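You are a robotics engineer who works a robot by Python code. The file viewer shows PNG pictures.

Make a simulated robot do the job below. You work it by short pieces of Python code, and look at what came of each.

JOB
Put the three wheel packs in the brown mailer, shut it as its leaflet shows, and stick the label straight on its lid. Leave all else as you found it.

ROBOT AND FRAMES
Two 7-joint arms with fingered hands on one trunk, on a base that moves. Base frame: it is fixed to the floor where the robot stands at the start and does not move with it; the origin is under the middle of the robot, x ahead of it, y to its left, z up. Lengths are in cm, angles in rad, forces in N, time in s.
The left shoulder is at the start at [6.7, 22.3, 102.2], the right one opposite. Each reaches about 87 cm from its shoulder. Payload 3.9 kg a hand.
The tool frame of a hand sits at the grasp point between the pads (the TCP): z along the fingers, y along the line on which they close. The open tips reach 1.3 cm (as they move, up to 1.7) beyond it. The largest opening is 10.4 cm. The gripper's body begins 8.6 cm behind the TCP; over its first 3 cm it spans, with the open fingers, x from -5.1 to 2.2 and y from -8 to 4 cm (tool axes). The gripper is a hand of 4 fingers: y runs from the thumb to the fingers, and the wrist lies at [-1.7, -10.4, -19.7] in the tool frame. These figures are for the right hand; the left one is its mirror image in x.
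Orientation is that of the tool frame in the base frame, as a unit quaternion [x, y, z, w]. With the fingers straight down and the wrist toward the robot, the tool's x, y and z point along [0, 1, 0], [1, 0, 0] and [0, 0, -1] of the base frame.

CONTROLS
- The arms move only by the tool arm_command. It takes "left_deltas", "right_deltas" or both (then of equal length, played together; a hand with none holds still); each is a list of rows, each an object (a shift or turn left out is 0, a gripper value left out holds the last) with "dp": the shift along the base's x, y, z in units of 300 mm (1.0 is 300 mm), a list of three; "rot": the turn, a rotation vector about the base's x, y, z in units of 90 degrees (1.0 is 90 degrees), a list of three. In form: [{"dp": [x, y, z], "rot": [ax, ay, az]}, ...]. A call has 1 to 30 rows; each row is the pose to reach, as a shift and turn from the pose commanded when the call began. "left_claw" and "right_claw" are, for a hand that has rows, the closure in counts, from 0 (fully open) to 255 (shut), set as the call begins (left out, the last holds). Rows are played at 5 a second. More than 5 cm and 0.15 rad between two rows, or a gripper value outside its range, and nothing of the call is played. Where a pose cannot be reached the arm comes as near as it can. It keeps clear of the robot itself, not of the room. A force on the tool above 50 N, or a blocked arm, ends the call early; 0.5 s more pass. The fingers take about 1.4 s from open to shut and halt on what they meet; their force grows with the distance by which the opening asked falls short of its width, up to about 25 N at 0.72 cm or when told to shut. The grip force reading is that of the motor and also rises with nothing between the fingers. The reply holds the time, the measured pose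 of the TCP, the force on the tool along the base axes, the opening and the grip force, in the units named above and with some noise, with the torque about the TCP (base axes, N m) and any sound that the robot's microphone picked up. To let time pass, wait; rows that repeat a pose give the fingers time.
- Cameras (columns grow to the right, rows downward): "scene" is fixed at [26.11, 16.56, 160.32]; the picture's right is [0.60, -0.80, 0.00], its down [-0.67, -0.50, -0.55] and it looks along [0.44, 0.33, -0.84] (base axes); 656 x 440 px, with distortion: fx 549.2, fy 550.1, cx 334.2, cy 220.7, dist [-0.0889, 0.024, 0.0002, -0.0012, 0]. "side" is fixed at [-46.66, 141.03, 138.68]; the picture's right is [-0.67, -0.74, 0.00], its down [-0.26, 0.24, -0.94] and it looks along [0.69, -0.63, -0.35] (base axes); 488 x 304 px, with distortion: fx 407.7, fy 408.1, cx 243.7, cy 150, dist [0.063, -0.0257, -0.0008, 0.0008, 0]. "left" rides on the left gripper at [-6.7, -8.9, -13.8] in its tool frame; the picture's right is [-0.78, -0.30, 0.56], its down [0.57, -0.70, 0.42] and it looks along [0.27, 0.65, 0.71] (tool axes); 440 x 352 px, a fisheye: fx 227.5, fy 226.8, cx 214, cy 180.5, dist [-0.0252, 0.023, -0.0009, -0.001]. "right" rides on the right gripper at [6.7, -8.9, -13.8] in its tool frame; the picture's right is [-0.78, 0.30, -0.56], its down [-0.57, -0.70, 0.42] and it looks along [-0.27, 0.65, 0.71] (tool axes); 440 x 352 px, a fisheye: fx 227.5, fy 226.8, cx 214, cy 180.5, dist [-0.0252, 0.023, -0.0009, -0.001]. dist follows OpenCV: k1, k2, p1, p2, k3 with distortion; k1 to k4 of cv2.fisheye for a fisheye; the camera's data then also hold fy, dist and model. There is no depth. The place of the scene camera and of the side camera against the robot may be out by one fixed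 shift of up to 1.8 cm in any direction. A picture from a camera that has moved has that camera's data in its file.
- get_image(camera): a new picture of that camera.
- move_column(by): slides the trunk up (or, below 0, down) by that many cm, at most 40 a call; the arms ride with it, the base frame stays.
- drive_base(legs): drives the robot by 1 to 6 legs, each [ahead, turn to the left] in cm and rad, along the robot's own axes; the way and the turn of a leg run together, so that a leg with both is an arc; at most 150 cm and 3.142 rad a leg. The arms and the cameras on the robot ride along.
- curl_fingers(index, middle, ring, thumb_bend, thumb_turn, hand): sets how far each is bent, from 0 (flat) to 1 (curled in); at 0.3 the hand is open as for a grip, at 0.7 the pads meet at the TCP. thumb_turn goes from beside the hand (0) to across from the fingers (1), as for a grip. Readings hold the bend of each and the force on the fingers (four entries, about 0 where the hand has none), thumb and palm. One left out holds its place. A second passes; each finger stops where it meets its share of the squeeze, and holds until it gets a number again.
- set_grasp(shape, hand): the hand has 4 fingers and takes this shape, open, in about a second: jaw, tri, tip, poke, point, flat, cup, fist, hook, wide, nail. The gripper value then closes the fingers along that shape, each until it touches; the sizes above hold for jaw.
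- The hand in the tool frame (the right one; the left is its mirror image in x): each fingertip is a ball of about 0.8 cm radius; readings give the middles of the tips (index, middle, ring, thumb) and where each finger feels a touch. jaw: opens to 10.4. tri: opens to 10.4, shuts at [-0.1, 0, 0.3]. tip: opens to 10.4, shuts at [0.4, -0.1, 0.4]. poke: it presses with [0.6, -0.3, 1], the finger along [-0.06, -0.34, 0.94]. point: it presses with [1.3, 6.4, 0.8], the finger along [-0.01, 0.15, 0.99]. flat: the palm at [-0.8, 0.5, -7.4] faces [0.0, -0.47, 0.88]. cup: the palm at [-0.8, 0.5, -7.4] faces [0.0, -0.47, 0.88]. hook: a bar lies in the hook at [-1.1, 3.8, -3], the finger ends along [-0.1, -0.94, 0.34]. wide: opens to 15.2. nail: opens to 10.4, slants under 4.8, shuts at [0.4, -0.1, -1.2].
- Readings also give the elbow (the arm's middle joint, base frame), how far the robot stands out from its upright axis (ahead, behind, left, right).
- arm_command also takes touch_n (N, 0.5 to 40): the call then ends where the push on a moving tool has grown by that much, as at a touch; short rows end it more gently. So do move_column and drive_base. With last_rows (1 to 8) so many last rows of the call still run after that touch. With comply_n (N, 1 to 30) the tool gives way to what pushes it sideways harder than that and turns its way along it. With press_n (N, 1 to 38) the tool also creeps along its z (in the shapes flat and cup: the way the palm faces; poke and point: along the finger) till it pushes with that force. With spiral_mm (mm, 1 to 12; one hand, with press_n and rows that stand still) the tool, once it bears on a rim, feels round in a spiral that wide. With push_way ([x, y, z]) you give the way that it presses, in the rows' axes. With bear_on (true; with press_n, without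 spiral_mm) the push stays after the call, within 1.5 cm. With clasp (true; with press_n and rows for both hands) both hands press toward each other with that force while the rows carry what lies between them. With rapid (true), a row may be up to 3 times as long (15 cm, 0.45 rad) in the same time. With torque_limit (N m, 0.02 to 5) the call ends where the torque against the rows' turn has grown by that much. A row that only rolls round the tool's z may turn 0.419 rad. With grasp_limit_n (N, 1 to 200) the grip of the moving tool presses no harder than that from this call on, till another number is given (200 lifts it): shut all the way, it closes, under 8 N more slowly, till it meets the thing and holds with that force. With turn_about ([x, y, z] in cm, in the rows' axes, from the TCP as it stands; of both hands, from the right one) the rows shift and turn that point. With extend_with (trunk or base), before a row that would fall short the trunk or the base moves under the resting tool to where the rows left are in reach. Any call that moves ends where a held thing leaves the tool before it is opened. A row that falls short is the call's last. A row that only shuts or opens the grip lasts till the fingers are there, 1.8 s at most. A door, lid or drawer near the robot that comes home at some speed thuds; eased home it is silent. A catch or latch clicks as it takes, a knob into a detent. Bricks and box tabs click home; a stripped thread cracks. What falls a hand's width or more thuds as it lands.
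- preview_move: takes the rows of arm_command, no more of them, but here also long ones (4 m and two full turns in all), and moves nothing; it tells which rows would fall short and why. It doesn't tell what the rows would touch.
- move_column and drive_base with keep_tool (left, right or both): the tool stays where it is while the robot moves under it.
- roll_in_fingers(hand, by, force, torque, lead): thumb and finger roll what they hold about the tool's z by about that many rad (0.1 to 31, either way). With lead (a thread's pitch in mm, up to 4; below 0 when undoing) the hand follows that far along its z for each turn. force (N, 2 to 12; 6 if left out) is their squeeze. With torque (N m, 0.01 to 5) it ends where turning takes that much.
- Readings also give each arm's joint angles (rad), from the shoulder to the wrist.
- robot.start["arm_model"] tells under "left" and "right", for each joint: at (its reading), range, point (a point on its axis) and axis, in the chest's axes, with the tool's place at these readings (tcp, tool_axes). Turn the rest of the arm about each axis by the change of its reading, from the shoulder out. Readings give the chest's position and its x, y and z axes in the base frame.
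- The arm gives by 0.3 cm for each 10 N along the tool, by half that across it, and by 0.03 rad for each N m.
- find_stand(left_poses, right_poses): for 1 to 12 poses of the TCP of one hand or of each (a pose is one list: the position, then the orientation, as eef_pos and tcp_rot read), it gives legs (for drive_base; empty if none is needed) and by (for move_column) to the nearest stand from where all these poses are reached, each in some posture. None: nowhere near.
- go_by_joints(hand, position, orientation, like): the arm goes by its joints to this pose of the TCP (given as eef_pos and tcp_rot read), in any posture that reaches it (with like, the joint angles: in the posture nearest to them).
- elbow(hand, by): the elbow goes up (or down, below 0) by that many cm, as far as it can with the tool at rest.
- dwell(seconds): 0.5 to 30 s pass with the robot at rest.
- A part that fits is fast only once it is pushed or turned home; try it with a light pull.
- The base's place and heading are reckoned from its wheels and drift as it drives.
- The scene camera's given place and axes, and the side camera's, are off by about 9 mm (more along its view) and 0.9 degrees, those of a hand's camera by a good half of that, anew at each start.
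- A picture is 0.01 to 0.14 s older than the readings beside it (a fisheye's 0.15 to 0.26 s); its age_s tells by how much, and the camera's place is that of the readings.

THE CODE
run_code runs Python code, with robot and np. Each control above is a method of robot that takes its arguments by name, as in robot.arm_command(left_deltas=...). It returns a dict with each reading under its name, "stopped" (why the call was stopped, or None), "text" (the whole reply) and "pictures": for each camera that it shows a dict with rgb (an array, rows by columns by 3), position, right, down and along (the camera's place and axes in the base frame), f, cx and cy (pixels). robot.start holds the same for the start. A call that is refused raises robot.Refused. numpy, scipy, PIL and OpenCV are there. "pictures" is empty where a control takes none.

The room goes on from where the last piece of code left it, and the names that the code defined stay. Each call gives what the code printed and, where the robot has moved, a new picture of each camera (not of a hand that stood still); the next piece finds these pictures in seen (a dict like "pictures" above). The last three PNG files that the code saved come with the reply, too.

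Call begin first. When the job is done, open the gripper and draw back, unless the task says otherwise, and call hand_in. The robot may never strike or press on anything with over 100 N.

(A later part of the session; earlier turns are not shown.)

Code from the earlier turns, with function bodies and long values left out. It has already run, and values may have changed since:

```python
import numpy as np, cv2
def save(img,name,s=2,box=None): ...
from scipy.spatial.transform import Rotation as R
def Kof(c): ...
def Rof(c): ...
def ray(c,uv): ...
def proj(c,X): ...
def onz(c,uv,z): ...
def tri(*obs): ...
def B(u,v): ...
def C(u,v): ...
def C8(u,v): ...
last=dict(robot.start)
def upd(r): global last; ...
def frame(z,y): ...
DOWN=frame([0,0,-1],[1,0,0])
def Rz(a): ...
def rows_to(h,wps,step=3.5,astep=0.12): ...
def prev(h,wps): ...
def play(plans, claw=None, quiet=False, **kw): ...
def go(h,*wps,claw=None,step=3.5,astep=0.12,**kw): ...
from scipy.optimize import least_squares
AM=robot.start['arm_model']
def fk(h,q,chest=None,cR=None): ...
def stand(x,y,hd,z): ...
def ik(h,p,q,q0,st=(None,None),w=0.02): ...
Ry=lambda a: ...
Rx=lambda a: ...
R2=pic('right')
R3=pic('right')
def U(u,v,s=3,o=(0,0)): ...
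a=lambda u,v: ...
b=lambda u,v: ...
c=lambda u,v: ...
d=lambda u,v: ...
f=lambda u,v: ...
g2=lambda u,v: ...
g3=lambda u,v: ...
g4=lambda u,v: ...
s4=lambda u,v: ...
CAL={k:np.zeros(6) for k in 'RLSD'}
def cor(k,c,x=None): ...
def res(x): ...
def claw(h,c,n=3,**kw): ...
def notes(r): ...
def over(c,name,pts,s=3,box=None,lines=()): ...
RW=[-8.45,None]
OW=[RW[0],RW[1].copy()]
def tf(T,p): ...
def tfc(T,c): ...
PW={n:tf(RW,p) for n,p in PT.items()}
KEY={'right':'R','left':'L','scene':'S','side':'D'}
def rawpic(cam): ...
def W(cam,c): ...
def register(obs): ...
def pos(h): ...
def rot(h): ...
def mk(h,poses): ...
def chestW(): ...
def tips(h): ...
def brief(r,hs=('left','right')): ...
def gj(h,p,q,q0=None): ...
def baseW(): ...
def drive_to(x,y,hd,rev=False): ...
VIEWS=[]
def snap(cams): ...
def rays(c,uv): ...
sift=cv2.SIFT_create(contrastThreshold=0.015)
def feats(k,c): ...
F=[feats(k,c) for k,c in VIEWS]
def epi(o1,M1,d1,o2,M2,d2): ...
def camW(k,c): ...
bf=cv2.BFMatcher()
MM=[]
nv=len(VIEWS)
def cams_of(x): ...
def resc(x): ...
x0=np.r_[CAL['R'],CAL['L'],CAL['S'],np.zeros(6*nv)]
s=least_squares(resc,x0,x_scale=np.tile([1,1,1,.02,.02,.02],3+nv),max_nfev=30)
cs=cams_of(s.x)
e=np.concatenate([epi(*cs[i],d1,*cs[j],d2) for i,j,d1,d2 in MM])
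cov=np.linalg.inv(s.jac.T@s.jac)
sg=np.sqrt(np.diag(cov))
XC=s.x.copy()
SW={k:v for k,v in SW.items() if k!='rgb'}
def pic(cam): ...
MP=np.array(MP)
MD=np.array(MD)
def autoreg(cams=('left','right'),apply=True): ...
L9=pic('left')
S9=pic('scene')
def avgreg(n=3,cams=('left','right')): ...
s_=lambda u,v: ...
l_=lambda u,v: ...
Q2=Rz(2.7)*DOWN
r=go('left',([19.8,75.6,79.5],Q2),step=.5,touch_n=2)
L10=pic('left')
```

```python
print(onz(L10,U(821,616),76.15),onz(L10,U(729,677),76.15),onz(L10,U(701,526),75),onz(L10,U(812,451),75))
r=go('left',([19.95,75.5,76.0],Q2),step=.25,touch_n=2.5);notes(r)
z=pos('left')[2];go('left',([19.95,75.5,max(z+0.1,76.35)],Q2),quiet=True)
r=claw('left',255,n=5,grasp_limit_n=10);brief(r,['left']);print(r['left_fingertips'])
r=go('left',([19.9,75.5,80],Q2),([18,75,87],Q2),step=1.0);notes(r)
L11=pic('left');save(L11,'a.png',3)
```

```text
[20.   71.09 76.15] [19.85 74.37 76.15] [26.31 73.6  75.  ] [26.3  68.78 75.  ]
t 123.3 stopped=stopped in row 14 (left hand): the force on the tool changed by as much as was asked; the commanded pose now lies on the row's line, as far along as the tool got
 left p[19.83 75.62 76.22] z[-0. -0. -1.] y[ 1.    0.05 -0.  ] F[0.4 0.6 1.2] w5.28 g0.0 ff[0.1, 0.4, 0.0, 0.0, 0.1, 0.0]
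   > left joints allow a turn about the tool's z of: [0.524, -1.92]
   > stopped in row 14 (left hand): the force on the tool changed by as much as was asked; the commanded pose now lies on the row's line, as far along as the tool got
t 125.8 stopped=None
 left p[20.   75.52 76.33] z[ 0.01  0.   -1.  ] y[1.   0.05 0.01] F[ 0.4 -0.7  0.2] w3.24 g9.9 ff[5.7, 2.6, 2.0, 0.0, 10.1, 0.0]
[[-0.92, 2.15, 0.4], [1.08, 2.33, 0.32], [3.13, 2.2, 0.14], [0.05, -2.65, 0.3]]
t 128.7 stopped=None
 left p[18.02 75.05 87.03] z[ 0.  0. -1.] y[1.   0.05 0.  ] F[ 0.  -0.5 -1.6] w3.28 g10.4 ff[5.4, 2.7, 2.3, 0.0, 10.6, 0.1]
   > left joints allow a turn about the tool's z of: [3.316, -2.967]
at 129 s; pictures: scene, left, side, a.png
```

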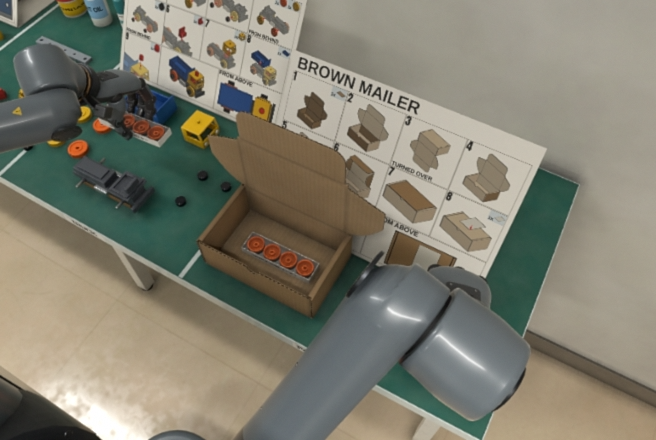

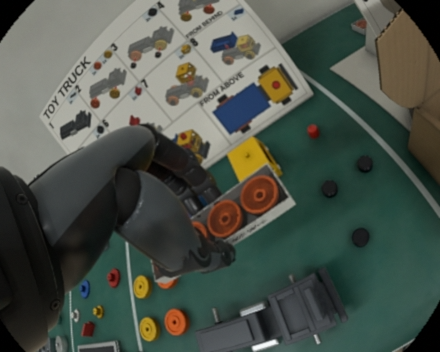

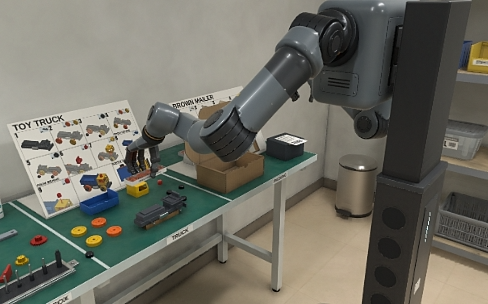

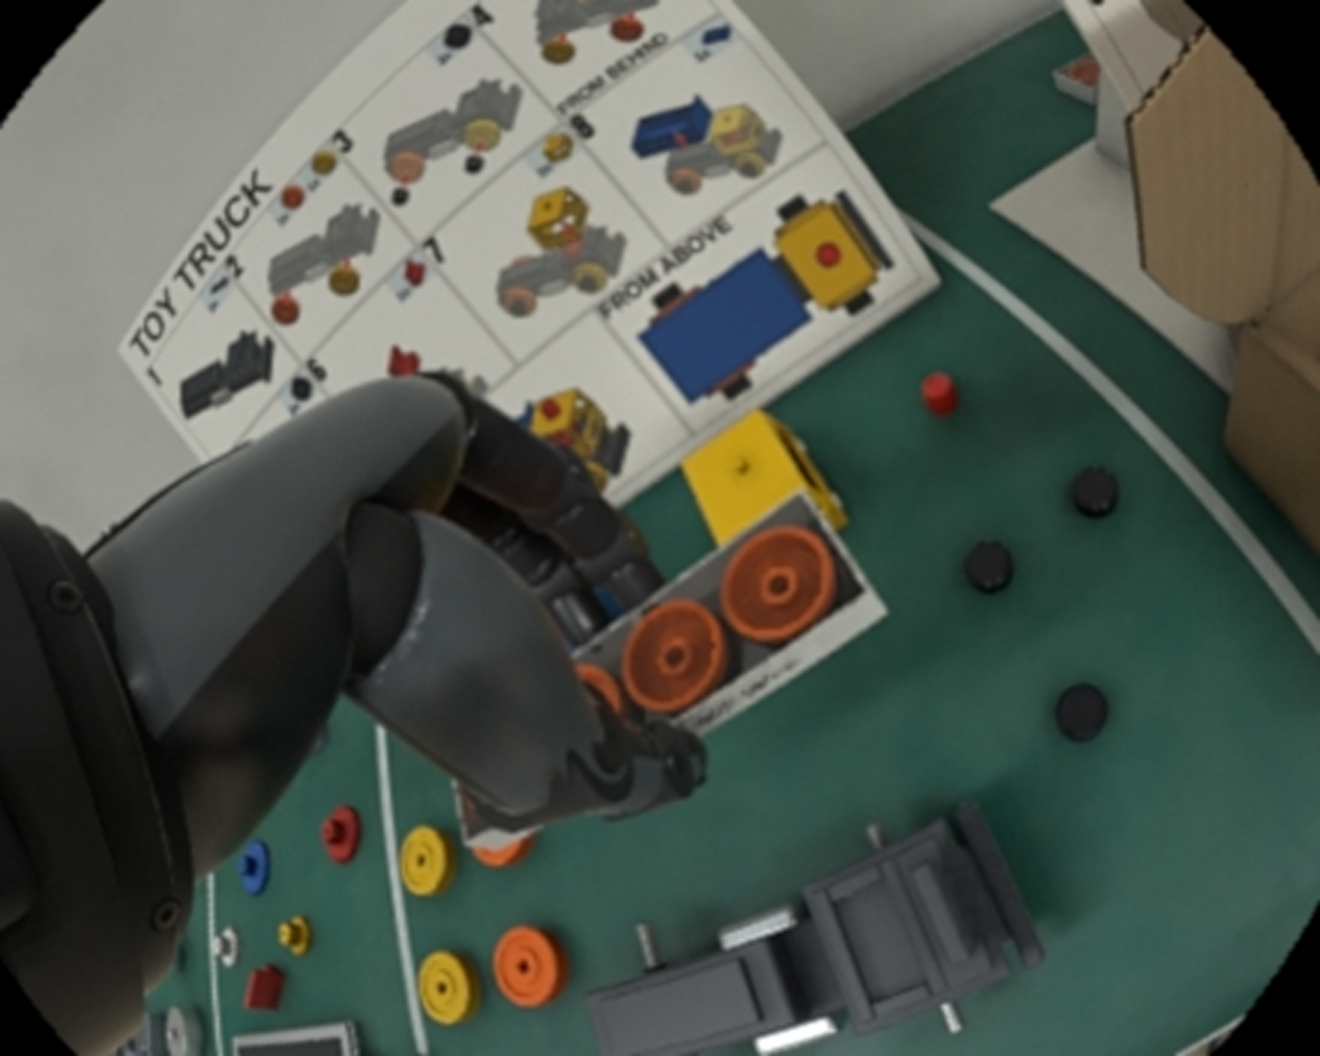

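```python
S12=pic('scene');R12=pic('right')
save(S12,'a.png',6,(185,100,400,330));save(R12,'b.png',7,(10,0,190,180))
r=go('left',([8,72,91],DOWN),([5,58,91],DOWN),step=2.5);notes(r)
```

```text
t 131.5 stopped=None
 left p[ 4.92 57.83 91.08] z[-0.  0. -1.] y[ 1.  0. -0.] F[-0.2  0.5 -1.1] w3.23 g9.9 ff[5.7, 2.6, 1.9, 0.0, 10.1, 0.1]
   > left joints allow a turn about the tool's z of: [4.538, -1.396]
at 131 s; pictures: scene, left, side, a.png, b.png
```

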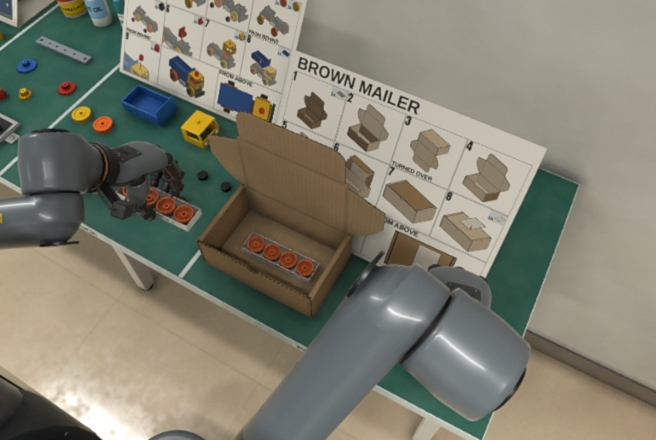

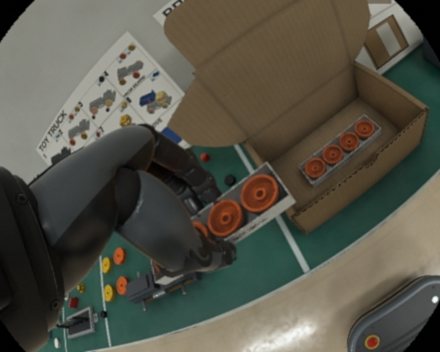

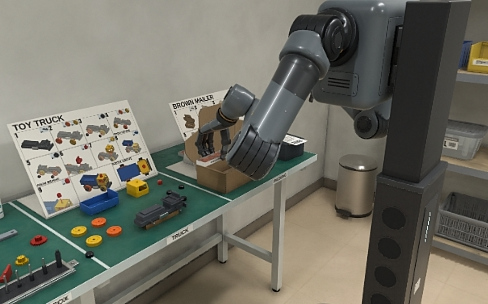

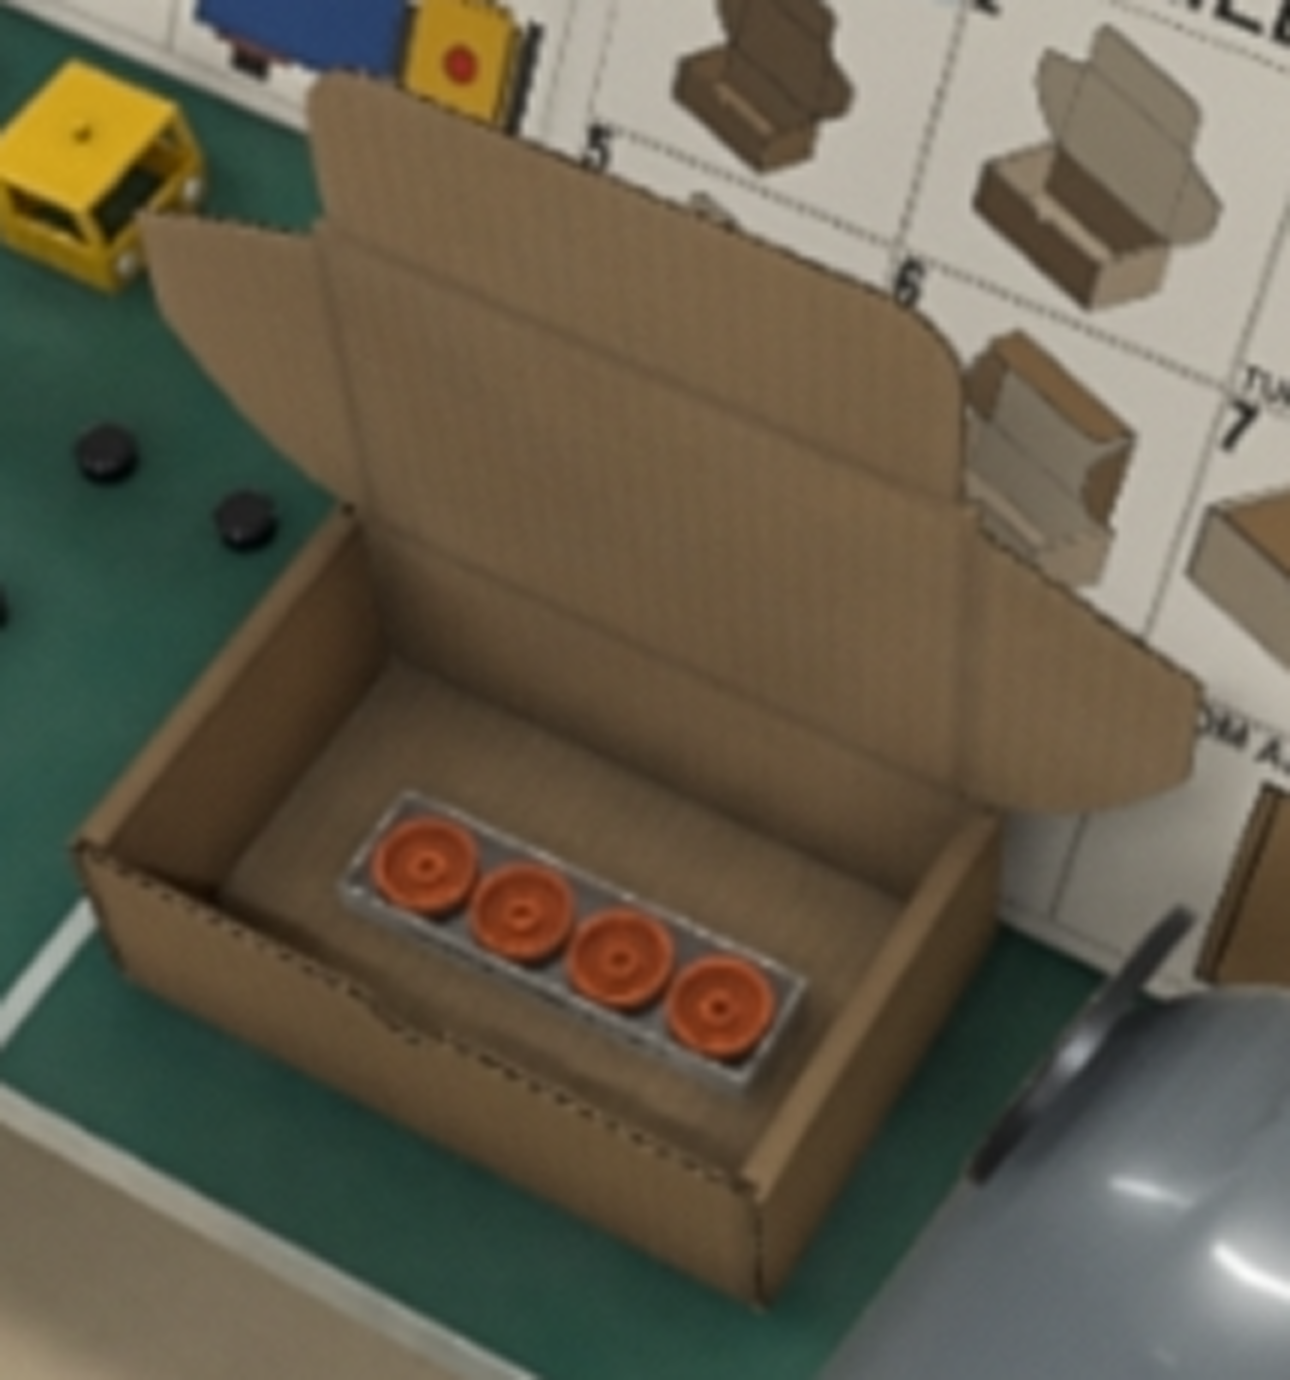

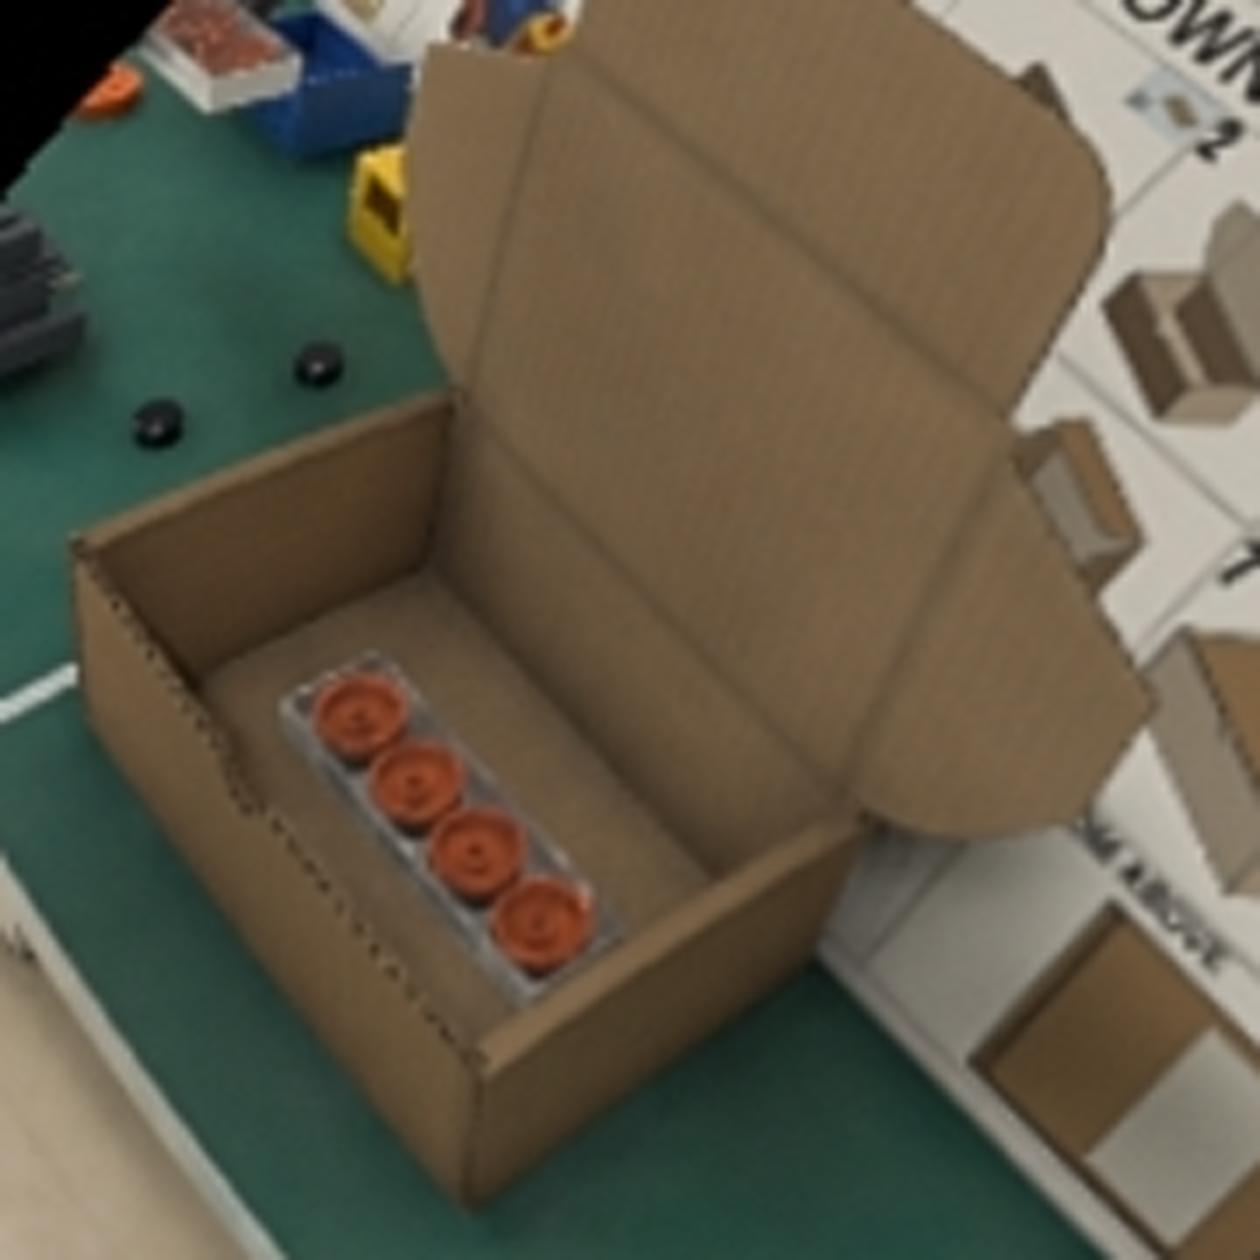

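```python
L12=pic('left');save(L12,'a.png',5,(160,0,440,240))
print(tf(OW,last['left_elbow']),last['left_joint angles'])
s_=lambda u,v:(S12,U(u,v,6,(185,100)));r_=lambda u,v:(R12,U(u,v,7,(10,0)))
for n,p,q in [('FLt',(76,847),(73,540)),('FRt',(765,1197),(490,1075)),('FRb',(764,1308),(472,1212)),('FLb',(125,975),(88,718)),('BRt',(998,822),(862,822)),('BRb',(999,912),(819,952)),('earL',(137,211),(428,43)),('earR',(1203,690),(1156,703)),('earR2',(1192,775),(1087,815)),('lidTL',(325,228),(560,50)),('lidTR',(968,508),(1007,425)),('w1',(427,864),(361,718)),('w4',(717,1006),(540,924))]:
    print(n,tri(s_(*p),r_(*q)))
```

```text
[-29.7   84.6  107.96] [-0.009, 0.81, -0.759, 2.285, 0.0, -1.299, 1.051]
FLt (array([ 5.08, 53.25, 82.57]), [0.01, 0.01])
FRt (array([ 5.26, 31.59, 82.32]), [0.02, 0.02])
FRb (array([ 5.48, 31.95, 74.24]), [0.04, 0.04])
FLb (array([ 5.08, 53.27, 75.24]), [0.0, 0.0])
BRt (array([17.59, 31.34, 83.3 ]), [0.03, 0.03])
BRb (array([19.7 , 31.97, 74.6 ]), [0.03, 0.03])
earL (array([18.38, 58.61, 92.47]), [0.01, 0.01])
earR (array([18.09, 26.3 , 92.84]), [0.01, 0.01])
earR2 (array([18.28, 26.26, 88.66]), [0.01, 0.01])
lidTL (array([18.44, 52.06, 95.24]), [0.05, 0.05])
lidTR (array([18.42, 33.13, 95.43]), [0.05, 0.05])
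w1 (array([12.21, 47.29, 75.92]), [0.03, 0.03])
w4 (array([12.29, 37.38, 75.91]), [0.01, 0.01])
at 131 s; pictures: a.png
```

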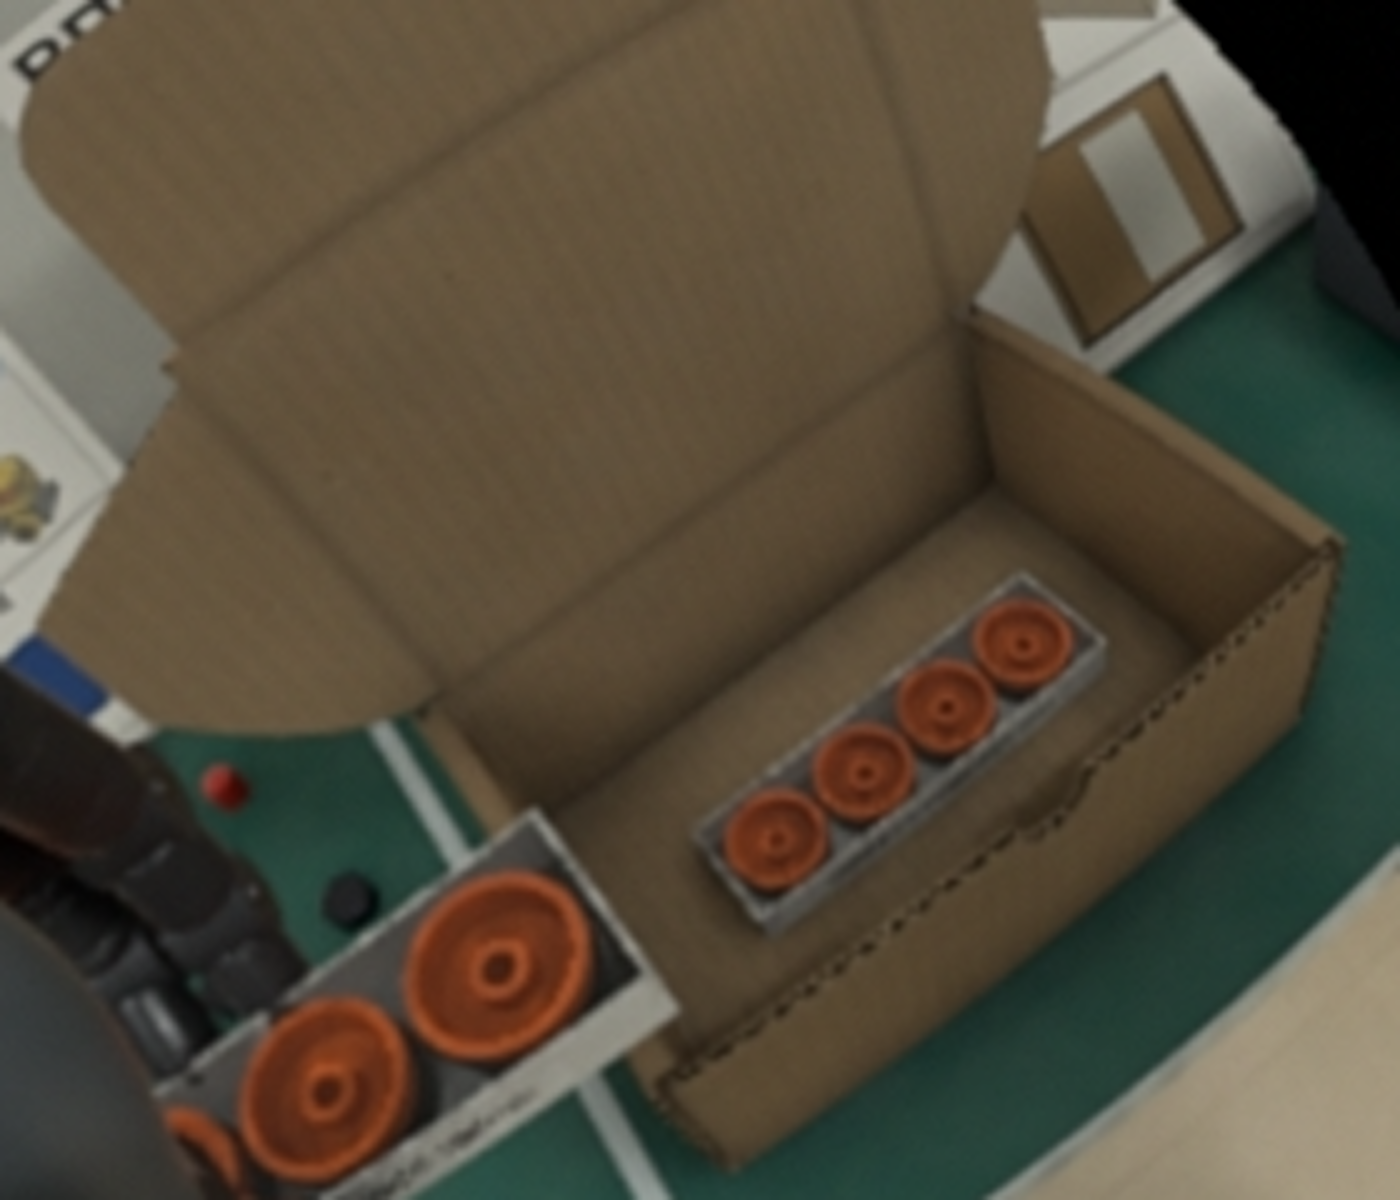

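```python
l_=lambda u,v:(L12,U(u,v,5,(160,0)))
for n,p,q,w in [('FRt',(765,1197),(490,1075),(1345,541)),('FRb',(764,1308),(472,1212),(1300,718)),('FLt',(76,847),(73,540),(645,1093)),('FLb',(125,975),(88,718),(731,1170)),('lidTL',(325,228),(560,50),(168,362)),('w1',(427,864),(361,718),(775,839)),('w4',(717,1006),(540,924),(1022,644)),('pc',(405,793),(372,650),(694,832)),('pc',(348,886),(280,702),(765,920)),('pc',(806,978),(630,935),(1025,574))]:
    print(n,tri(s_(*p),r_(*q),l_(*w)))
S13=pic('scene');save(S13,'a.png',8,(100,160,230,250))
```

```text
FRt (array([ 5.01, 31.43, 82.76]), [0.07, 0.09, 0.14])
FRb (array([ 4.99, 31.6 , 75.45]), [0.07, 0.13, 0.14])
FLt (array([ 5.13, 53.29, 82.53]), [0.04, 0.02, 0.06])
FLb (array([ 4.94, 53.04, 75.56]), [0.07, 0.05, 0.06])
lidTL (array([18.37, 51.97, 95.34]), [0.05, 0.08, 0.04])
w1 (array([11.88, 46.89, 76.58]), [0.12, 0.08, 0.04])
w4 (array([11.89, 37.06, 76.72]), [0.09, 0.07, 0.03])
pc (array([13.37, 48.66, 77.13]), [0.06, 0.02, 0.04])
pc (array([ 9.88, 48.52, 76.97]), [0.16, 0.08, 0.1])
pc (array([13.76, 35.15, 76.85]), [0.2, 0.12, 0.12])
at 131 s; pictures: a.png
```

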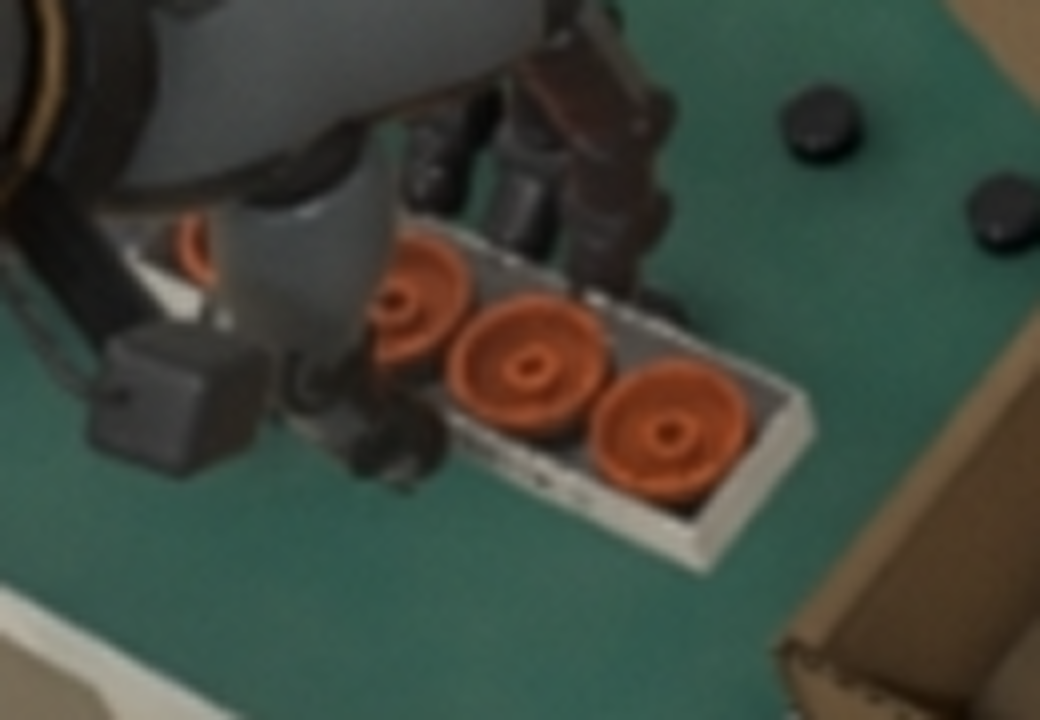

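```python
s_=lambda u,v:(S13,U(u,v,8,(100,160)))
w4=tri(s_(670,432),l_(497,968))[0];w3=tri(s_(530,367),l_(326,1091))[0];w2=onz(*s_(393,300),w3[2])
print(w4,w3,w2,pos('left'))
off=(w3+w2)/2-pos('left');print(off)
tgt=np.array([11.75,42.0,0])-off*[1,1,0];tgt[0]=min(tgt[0],11.85)
r=go('left',([9,tgt[1],90],DOWN),(tgt+[-0.3,0,84],DOWN),step=2);notes(r)
r=go('left',(tgt+[0,0,80],DOWN),step=.5,touch_n=2);notes(r)
r=go('left',(tgt+[0,0,77.5],DOWN),step=.2,touch_n=2);notes(r)
save(pic('left'),'a.png',3);save(pic('right'),'b.png',7,(10,0,190,180))
```

```text
[ 4.57 53.43 91.03] [ 4.45 56.66 91.07] [ 4.47 60.05 91.07] [ 4.92 57.83 91.08]
[-0.47  0.53 -0.01]
t 134.5 stopped=None
 left p[11.67 41.43 83.84] z[ 0.01 -0.   -1.  ] y[ 1.   -0.    0.01] F[ 0.1 -0.4 -0.7] w3.14 g9.9 ff[4.9, 2.6, 1.6, 0.0, 9.3, 0.1]
   > left joints allow a turn about the tool's z of: [4.189, -0.873]
t 136.6 stopped=None
 left p[11.77 41.72 80.06] z[-0. -0. -1.] y[ 1.  0. -0.] F[-0.8  0.2 -0.2] w3.15 g10.3 ff[4.9, 2.7, 1.7, 0.0, 9.3, 0.0]
   > left joints allow a turn about the tool's z of: [2.793, -0.873]
t 139.5 stopped=stopped in row 12 (left hand): the force on the tool changed by as much as was asked; the commanded pose now lies on the row's line, as far along as the tool got
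 left p[11.79 41.41 78.18] z[-0. -0. -1.] y[ 1.  0. -0.] F[ 0.1 -0.   0.6] w3.09 g9.7 ff[5.5, 2.6, 1.9, 0.0, 10.1, 0.1]
  !! left off by 0.69 cm 0.004 rad
   > left joints allow a turn about the tool's z of: [1.222, -0.873]
   > stopped in row 12 (left hand): the force on the tool changed by as much as was asked; the commanded pose now lies on the row's line, as far along as the tool got
at 139 s; pictures: scene, left, side, a.png, b.png
```

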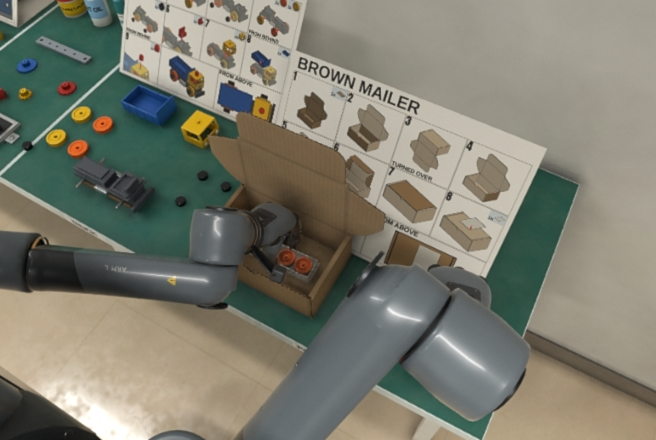

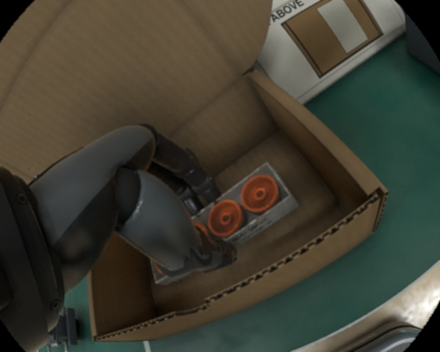

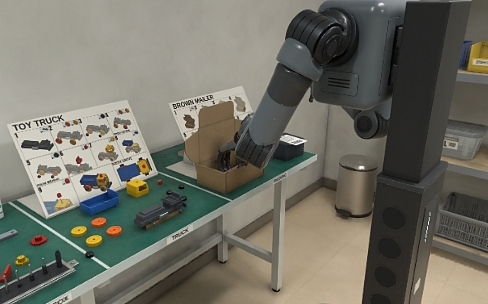

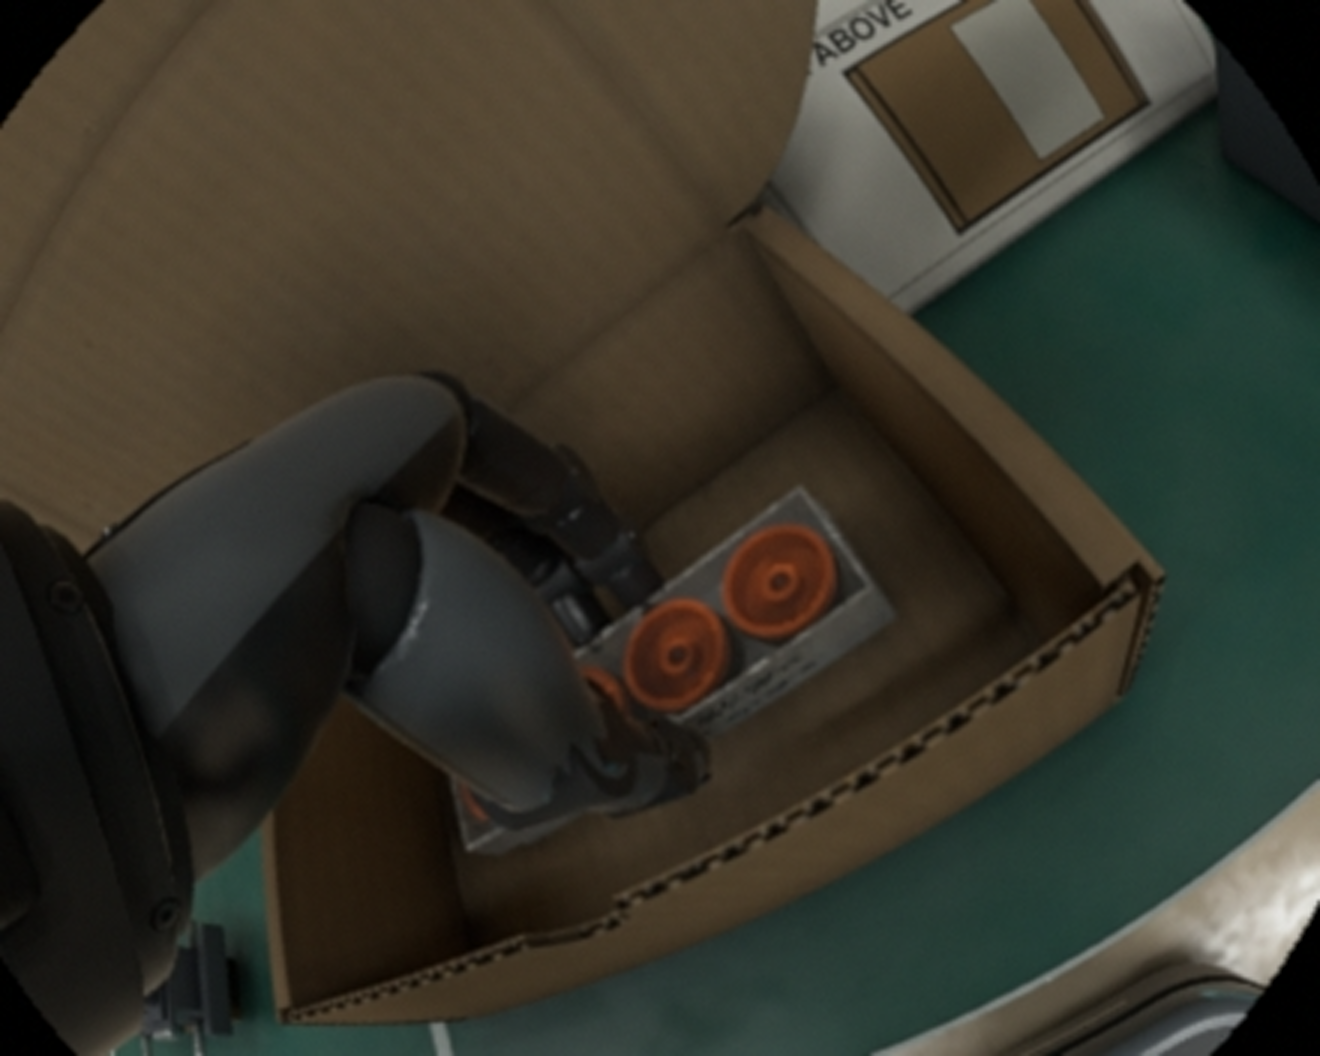

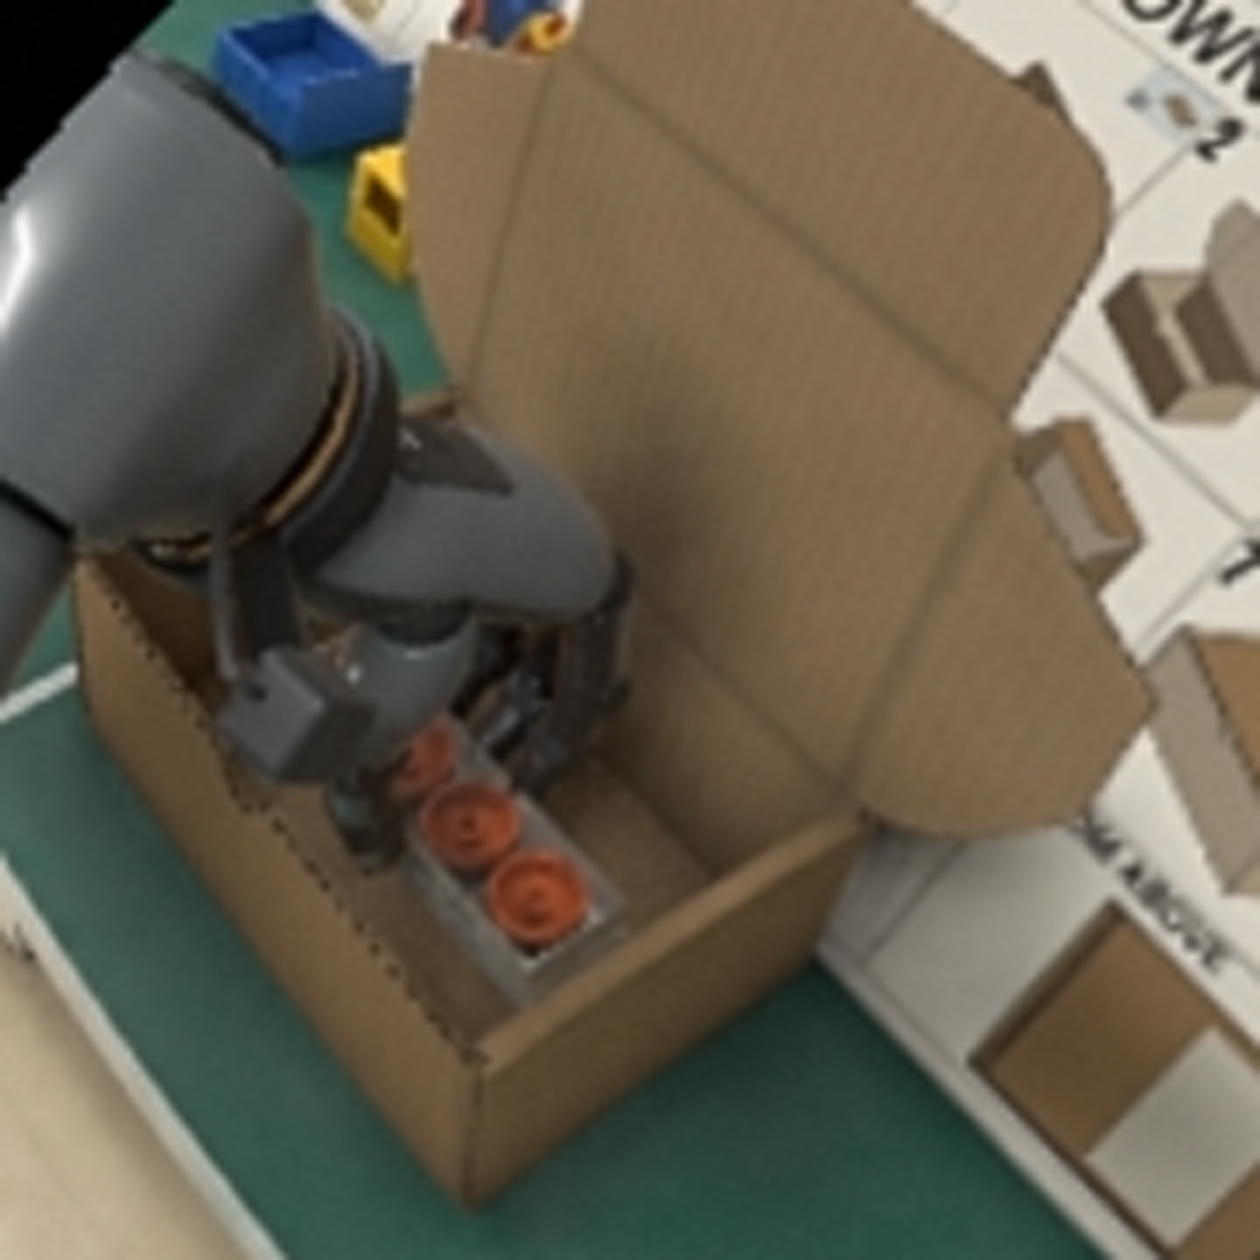

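```python
r=claw('left',150,n=4);brief(r,['left'])
p=pos('left')
r=go('left',(p+[-0.1,0,3],DOWN),step=.6);r=go('left',(p+[-0.8,0,9],DOWN),([5,52,95],DOWN),([4,66,100],DOWN),step=2);notes(r)
save(pic('scene'),'a.png',5,(185,100,400,330))
```

```text
t 141.2 stopped=None
 left p[11.83 41.45 78.15] z[ 0.  0. -1.] y[1. 0. 0.] F[0.5 1.2 0. ] w4.16 g0.1 ff[0.0, 0.0, 0.1, 0.0, 0.0, 0.0]
t 142.7 stopped=None
 left p[11.68 41.55 81.22] z[ 0.  0. -1.] y[1. 0. 0.] F[ 0.3 -0.3 -0.8] w4.16 g0.0 ff[0.1, 0.0, 0.0, 0.1, 0.0, 0.0]
t 147.0 stopped=None
 left p[ 3.87 66.09 99.81] z[-0.01 -0.01 -1.  ] y[ 1.    0.   -0.01] F[-0.8 -0.6 -0.1] w4.16 g0.1 ff[0.0, 0.0, 0.0, 0.1, 0.1, 0.0]
   > left joints allow a turn about the tool's z of: [4.363, -0.873]
at 147 s; pictures: scene, left, side, a.png
```

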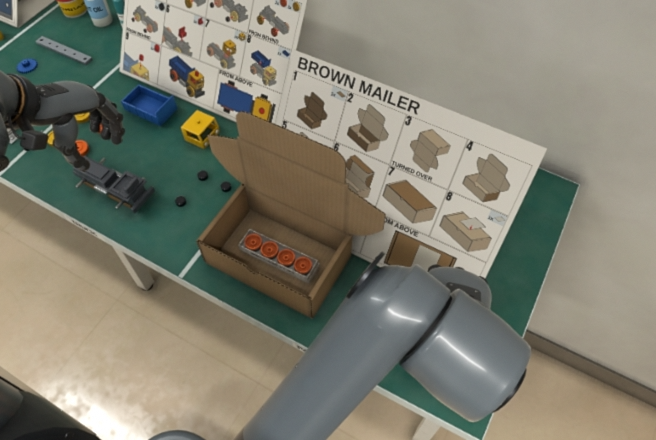

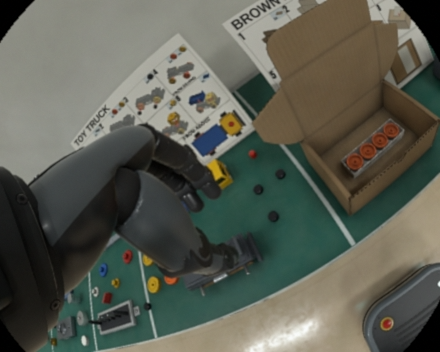

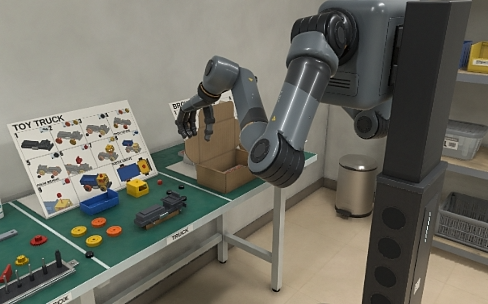

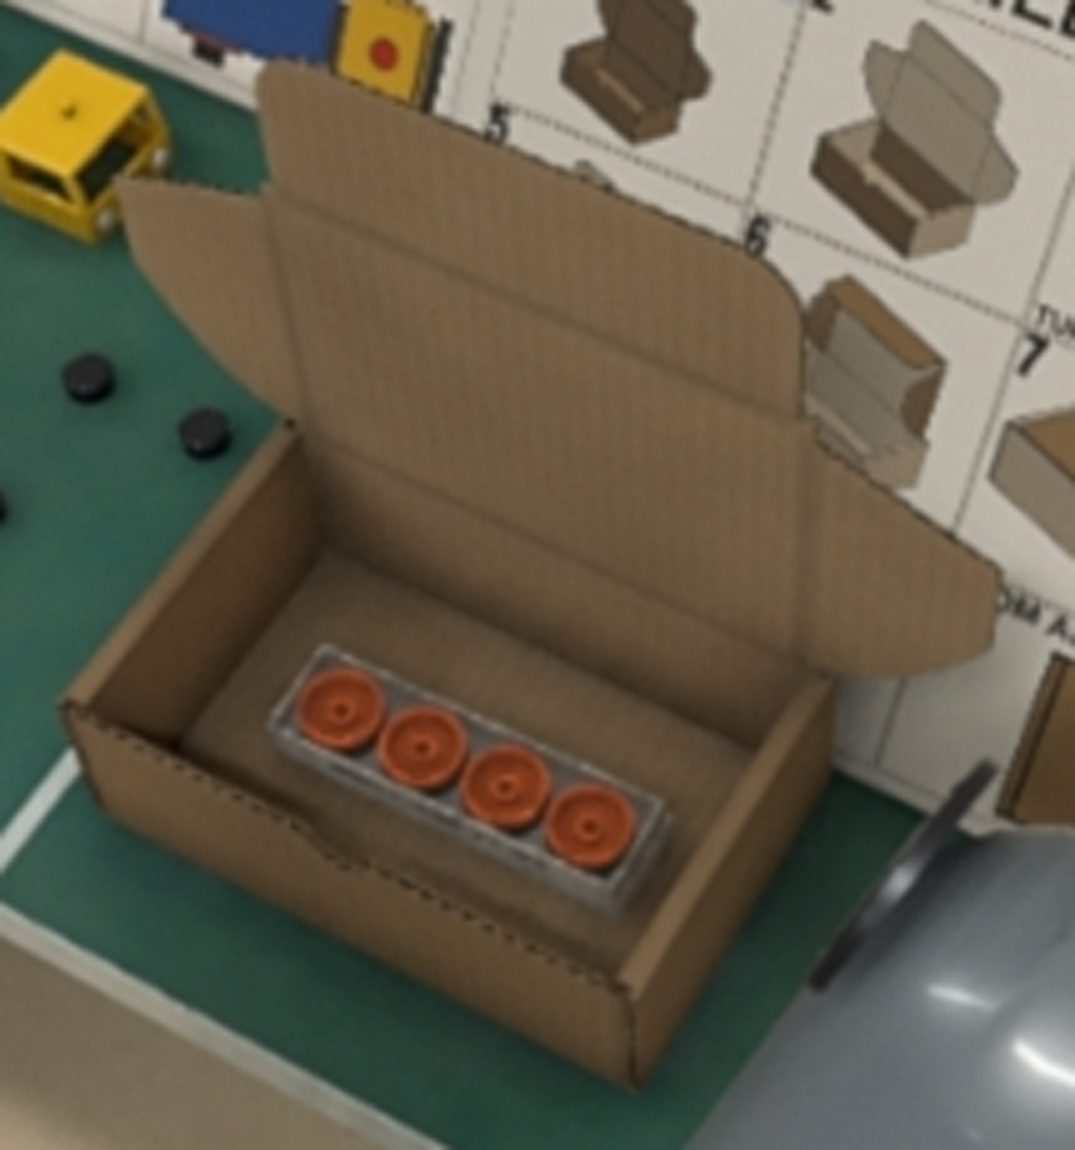

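```python
R3w=tfc(RW,cor('R',R3));R2w=tfc(RW,cor('R',R2))
z_=lambda u,v:U(u,v,10,(85,85))
print([onz(R3w,z_(*p),76.6) for p in [(240,192),(338,205),(345,512),(222,505)]],[onz(R3w,z_(*p),76.2) for p in [(290,255),(285,475)]])
print('far end',onz(L11,U(1055,72),76.6),onz(L11,U(1057,92),75))
print('plate far',onz(L11,U(990,207),75.3),'strut far',tri((L11,U(1097,150)),(L10,U(1104,48))))
print('leafTR',tri((R3w,U(347,285)),(R2w,U(471,386))),'plate',tri((R3w,U(297,555)),(R2w,U(364,629))),'strut',tri((R3w,U(281,471)),(R2w,U(325,546))))
print('strut top edge', [ (lambda o,d:o+d*(16-o[1])/d[1])(*ray(R3w,U(*p))) for p in [(275,345),(281,471)]])
print('wall foot',onz(R3w,U(322,722),0),onz(R3w,U(385,1020),0),onz(R3w,U(330,722),8),onz(R3w,U(397,1020),8))
print('legs',onz(R3w,U(97,822),0),onz(R3w,U(297,812),0))
def spheres(h,j,st):
    p,T,J=fk(h,j,*st);m=1 if h=='right' else -1
    loc=[(x,y,z,r) for x in(1,-1.1,-3.3) for y,z,r in((5.0,-3.5,1.3),(3.2,-8,1.4))]+[(0,-4.6,-2.5,1.2),(0,-4.5,-6,2),(-1.5,0,-10,3.5),(-1.7,-3.5,-11.5,3.8),(-1.7,-7.1,-15.3,4.3),(-1.7,-10.4,-19.7,5.4),(7,-9.6,-14.6,2.4)]
    loc=np.array(loc,float);loc[:,0]*=m
    S=[np.c_[p+loc[:,:3]@T.T,loc[:,3]]]
    # joint 5 axis direction
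    mm=AM[h];Rm=np.eye(3)
    for i in range(4): Rm=Rm@R.from_rotvec(np.array(mm['axis'][i])*(j[i]-mm['at'][i])).as_matrix()
    a5=st[1]@Rm@np.array(mm['axis'][4]);e=J[4]+a5*((J[5]-J[4])@a5)
    S.append(np.array([np.r_[J[4]+(e-J[4])*t,4.6] for t in np.linspace(0,1,6)]))
    S.append(np.array([np.r_[J[2]+(J[3]-J[2])*t,6.5] for t in np.linspace(0,1,4)]+[np.r_[(J[3]+J[4])/2,6]]))
    return np.concatenate(S)
def boxd(P,lo,hi):
    q=np.maximum(np.array(lo)-P,P-np.array(hi));return np.linalg.norm(np.maximum(q,0),axis=1)+np.minimum(q.max(1),0)
def slabd(P,a,b,v0,v1):
    a=np.array(a);b=np.array(b);Q=P[:,[0,2]];t=np.clip((Q-a)@(b-a)/((b-a)@(b-a)),0,1);d=np.linalg.norm(Q-a-t[:,None]*(b-a),axis=1)
    return np.hypot(d,np.maximum(0,np.maximum(v0-P[:,1],P[:,1]-v1)))-0.3
def clear(S):
    P=S[:,:3]
    return {'wall':55.3-P[:,0]-S[:,3],'leaf':slabd(P,(18.4,75.5),(33.8,101.6),8.8,50.8)-S[:,3],'strut':slabd(P,(36.2,75.5),(32.5,99),15.5,44)-S[:,3],
      'leaf2':slabd(P,(37.5,75.5),(53,101.6),55.5,99)-S[:,3],'table':boxd(P,(0,0,71),(54.5,250,75))-S[:,3],'lid':boxd(P,(17.8,26,75),(18.8,59,102.5))-S[:,3],'printer':boxd(P,(2,2,75),(18,17,82.8))-S[:,3]}
```

```text
[array([40.74, 38.52, 76.6 ]), array([44.16, 38.91, 76.6 ]), array([43.83, 25.23, 76.6 ]), array([40.09, 24.75, 76.6 ])] [array([42.58, 36.41, 76.2 ]), array([42.18, 26.7 , 76.2 ])]
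far end [44.56 38.35 76.6 ] [44.67 38.56 75.  ]
plate far [38.02 51.08 75.3 ] strut far (array([37.59, 42.19, 74.91]), [0.02, 0.02])
leafTR (array([ 33.54,   9.15, 101.82]), [0.11, 0.11]) plate (array([37.31,  8.7 , 76.53]), [0.01, 0.01]) strut (array([36.15, 16.53, 76.95]), [0.11, 0.11])
strut top edge [array([32.31, 16.  , 90.75]), array([35.99, 16.  , 77.46])]
wall foot [58.21 19.57  0.  ] [ 57.2  -36.09   0.  ] [57.57 16.98  8.  ] [ 57.1  -35.45   8.  ]
legs [14.44  2.56  0.  ] [50.56  2.88  0.  ]
at 147 s; pictures: none, as the robot has not moved
```

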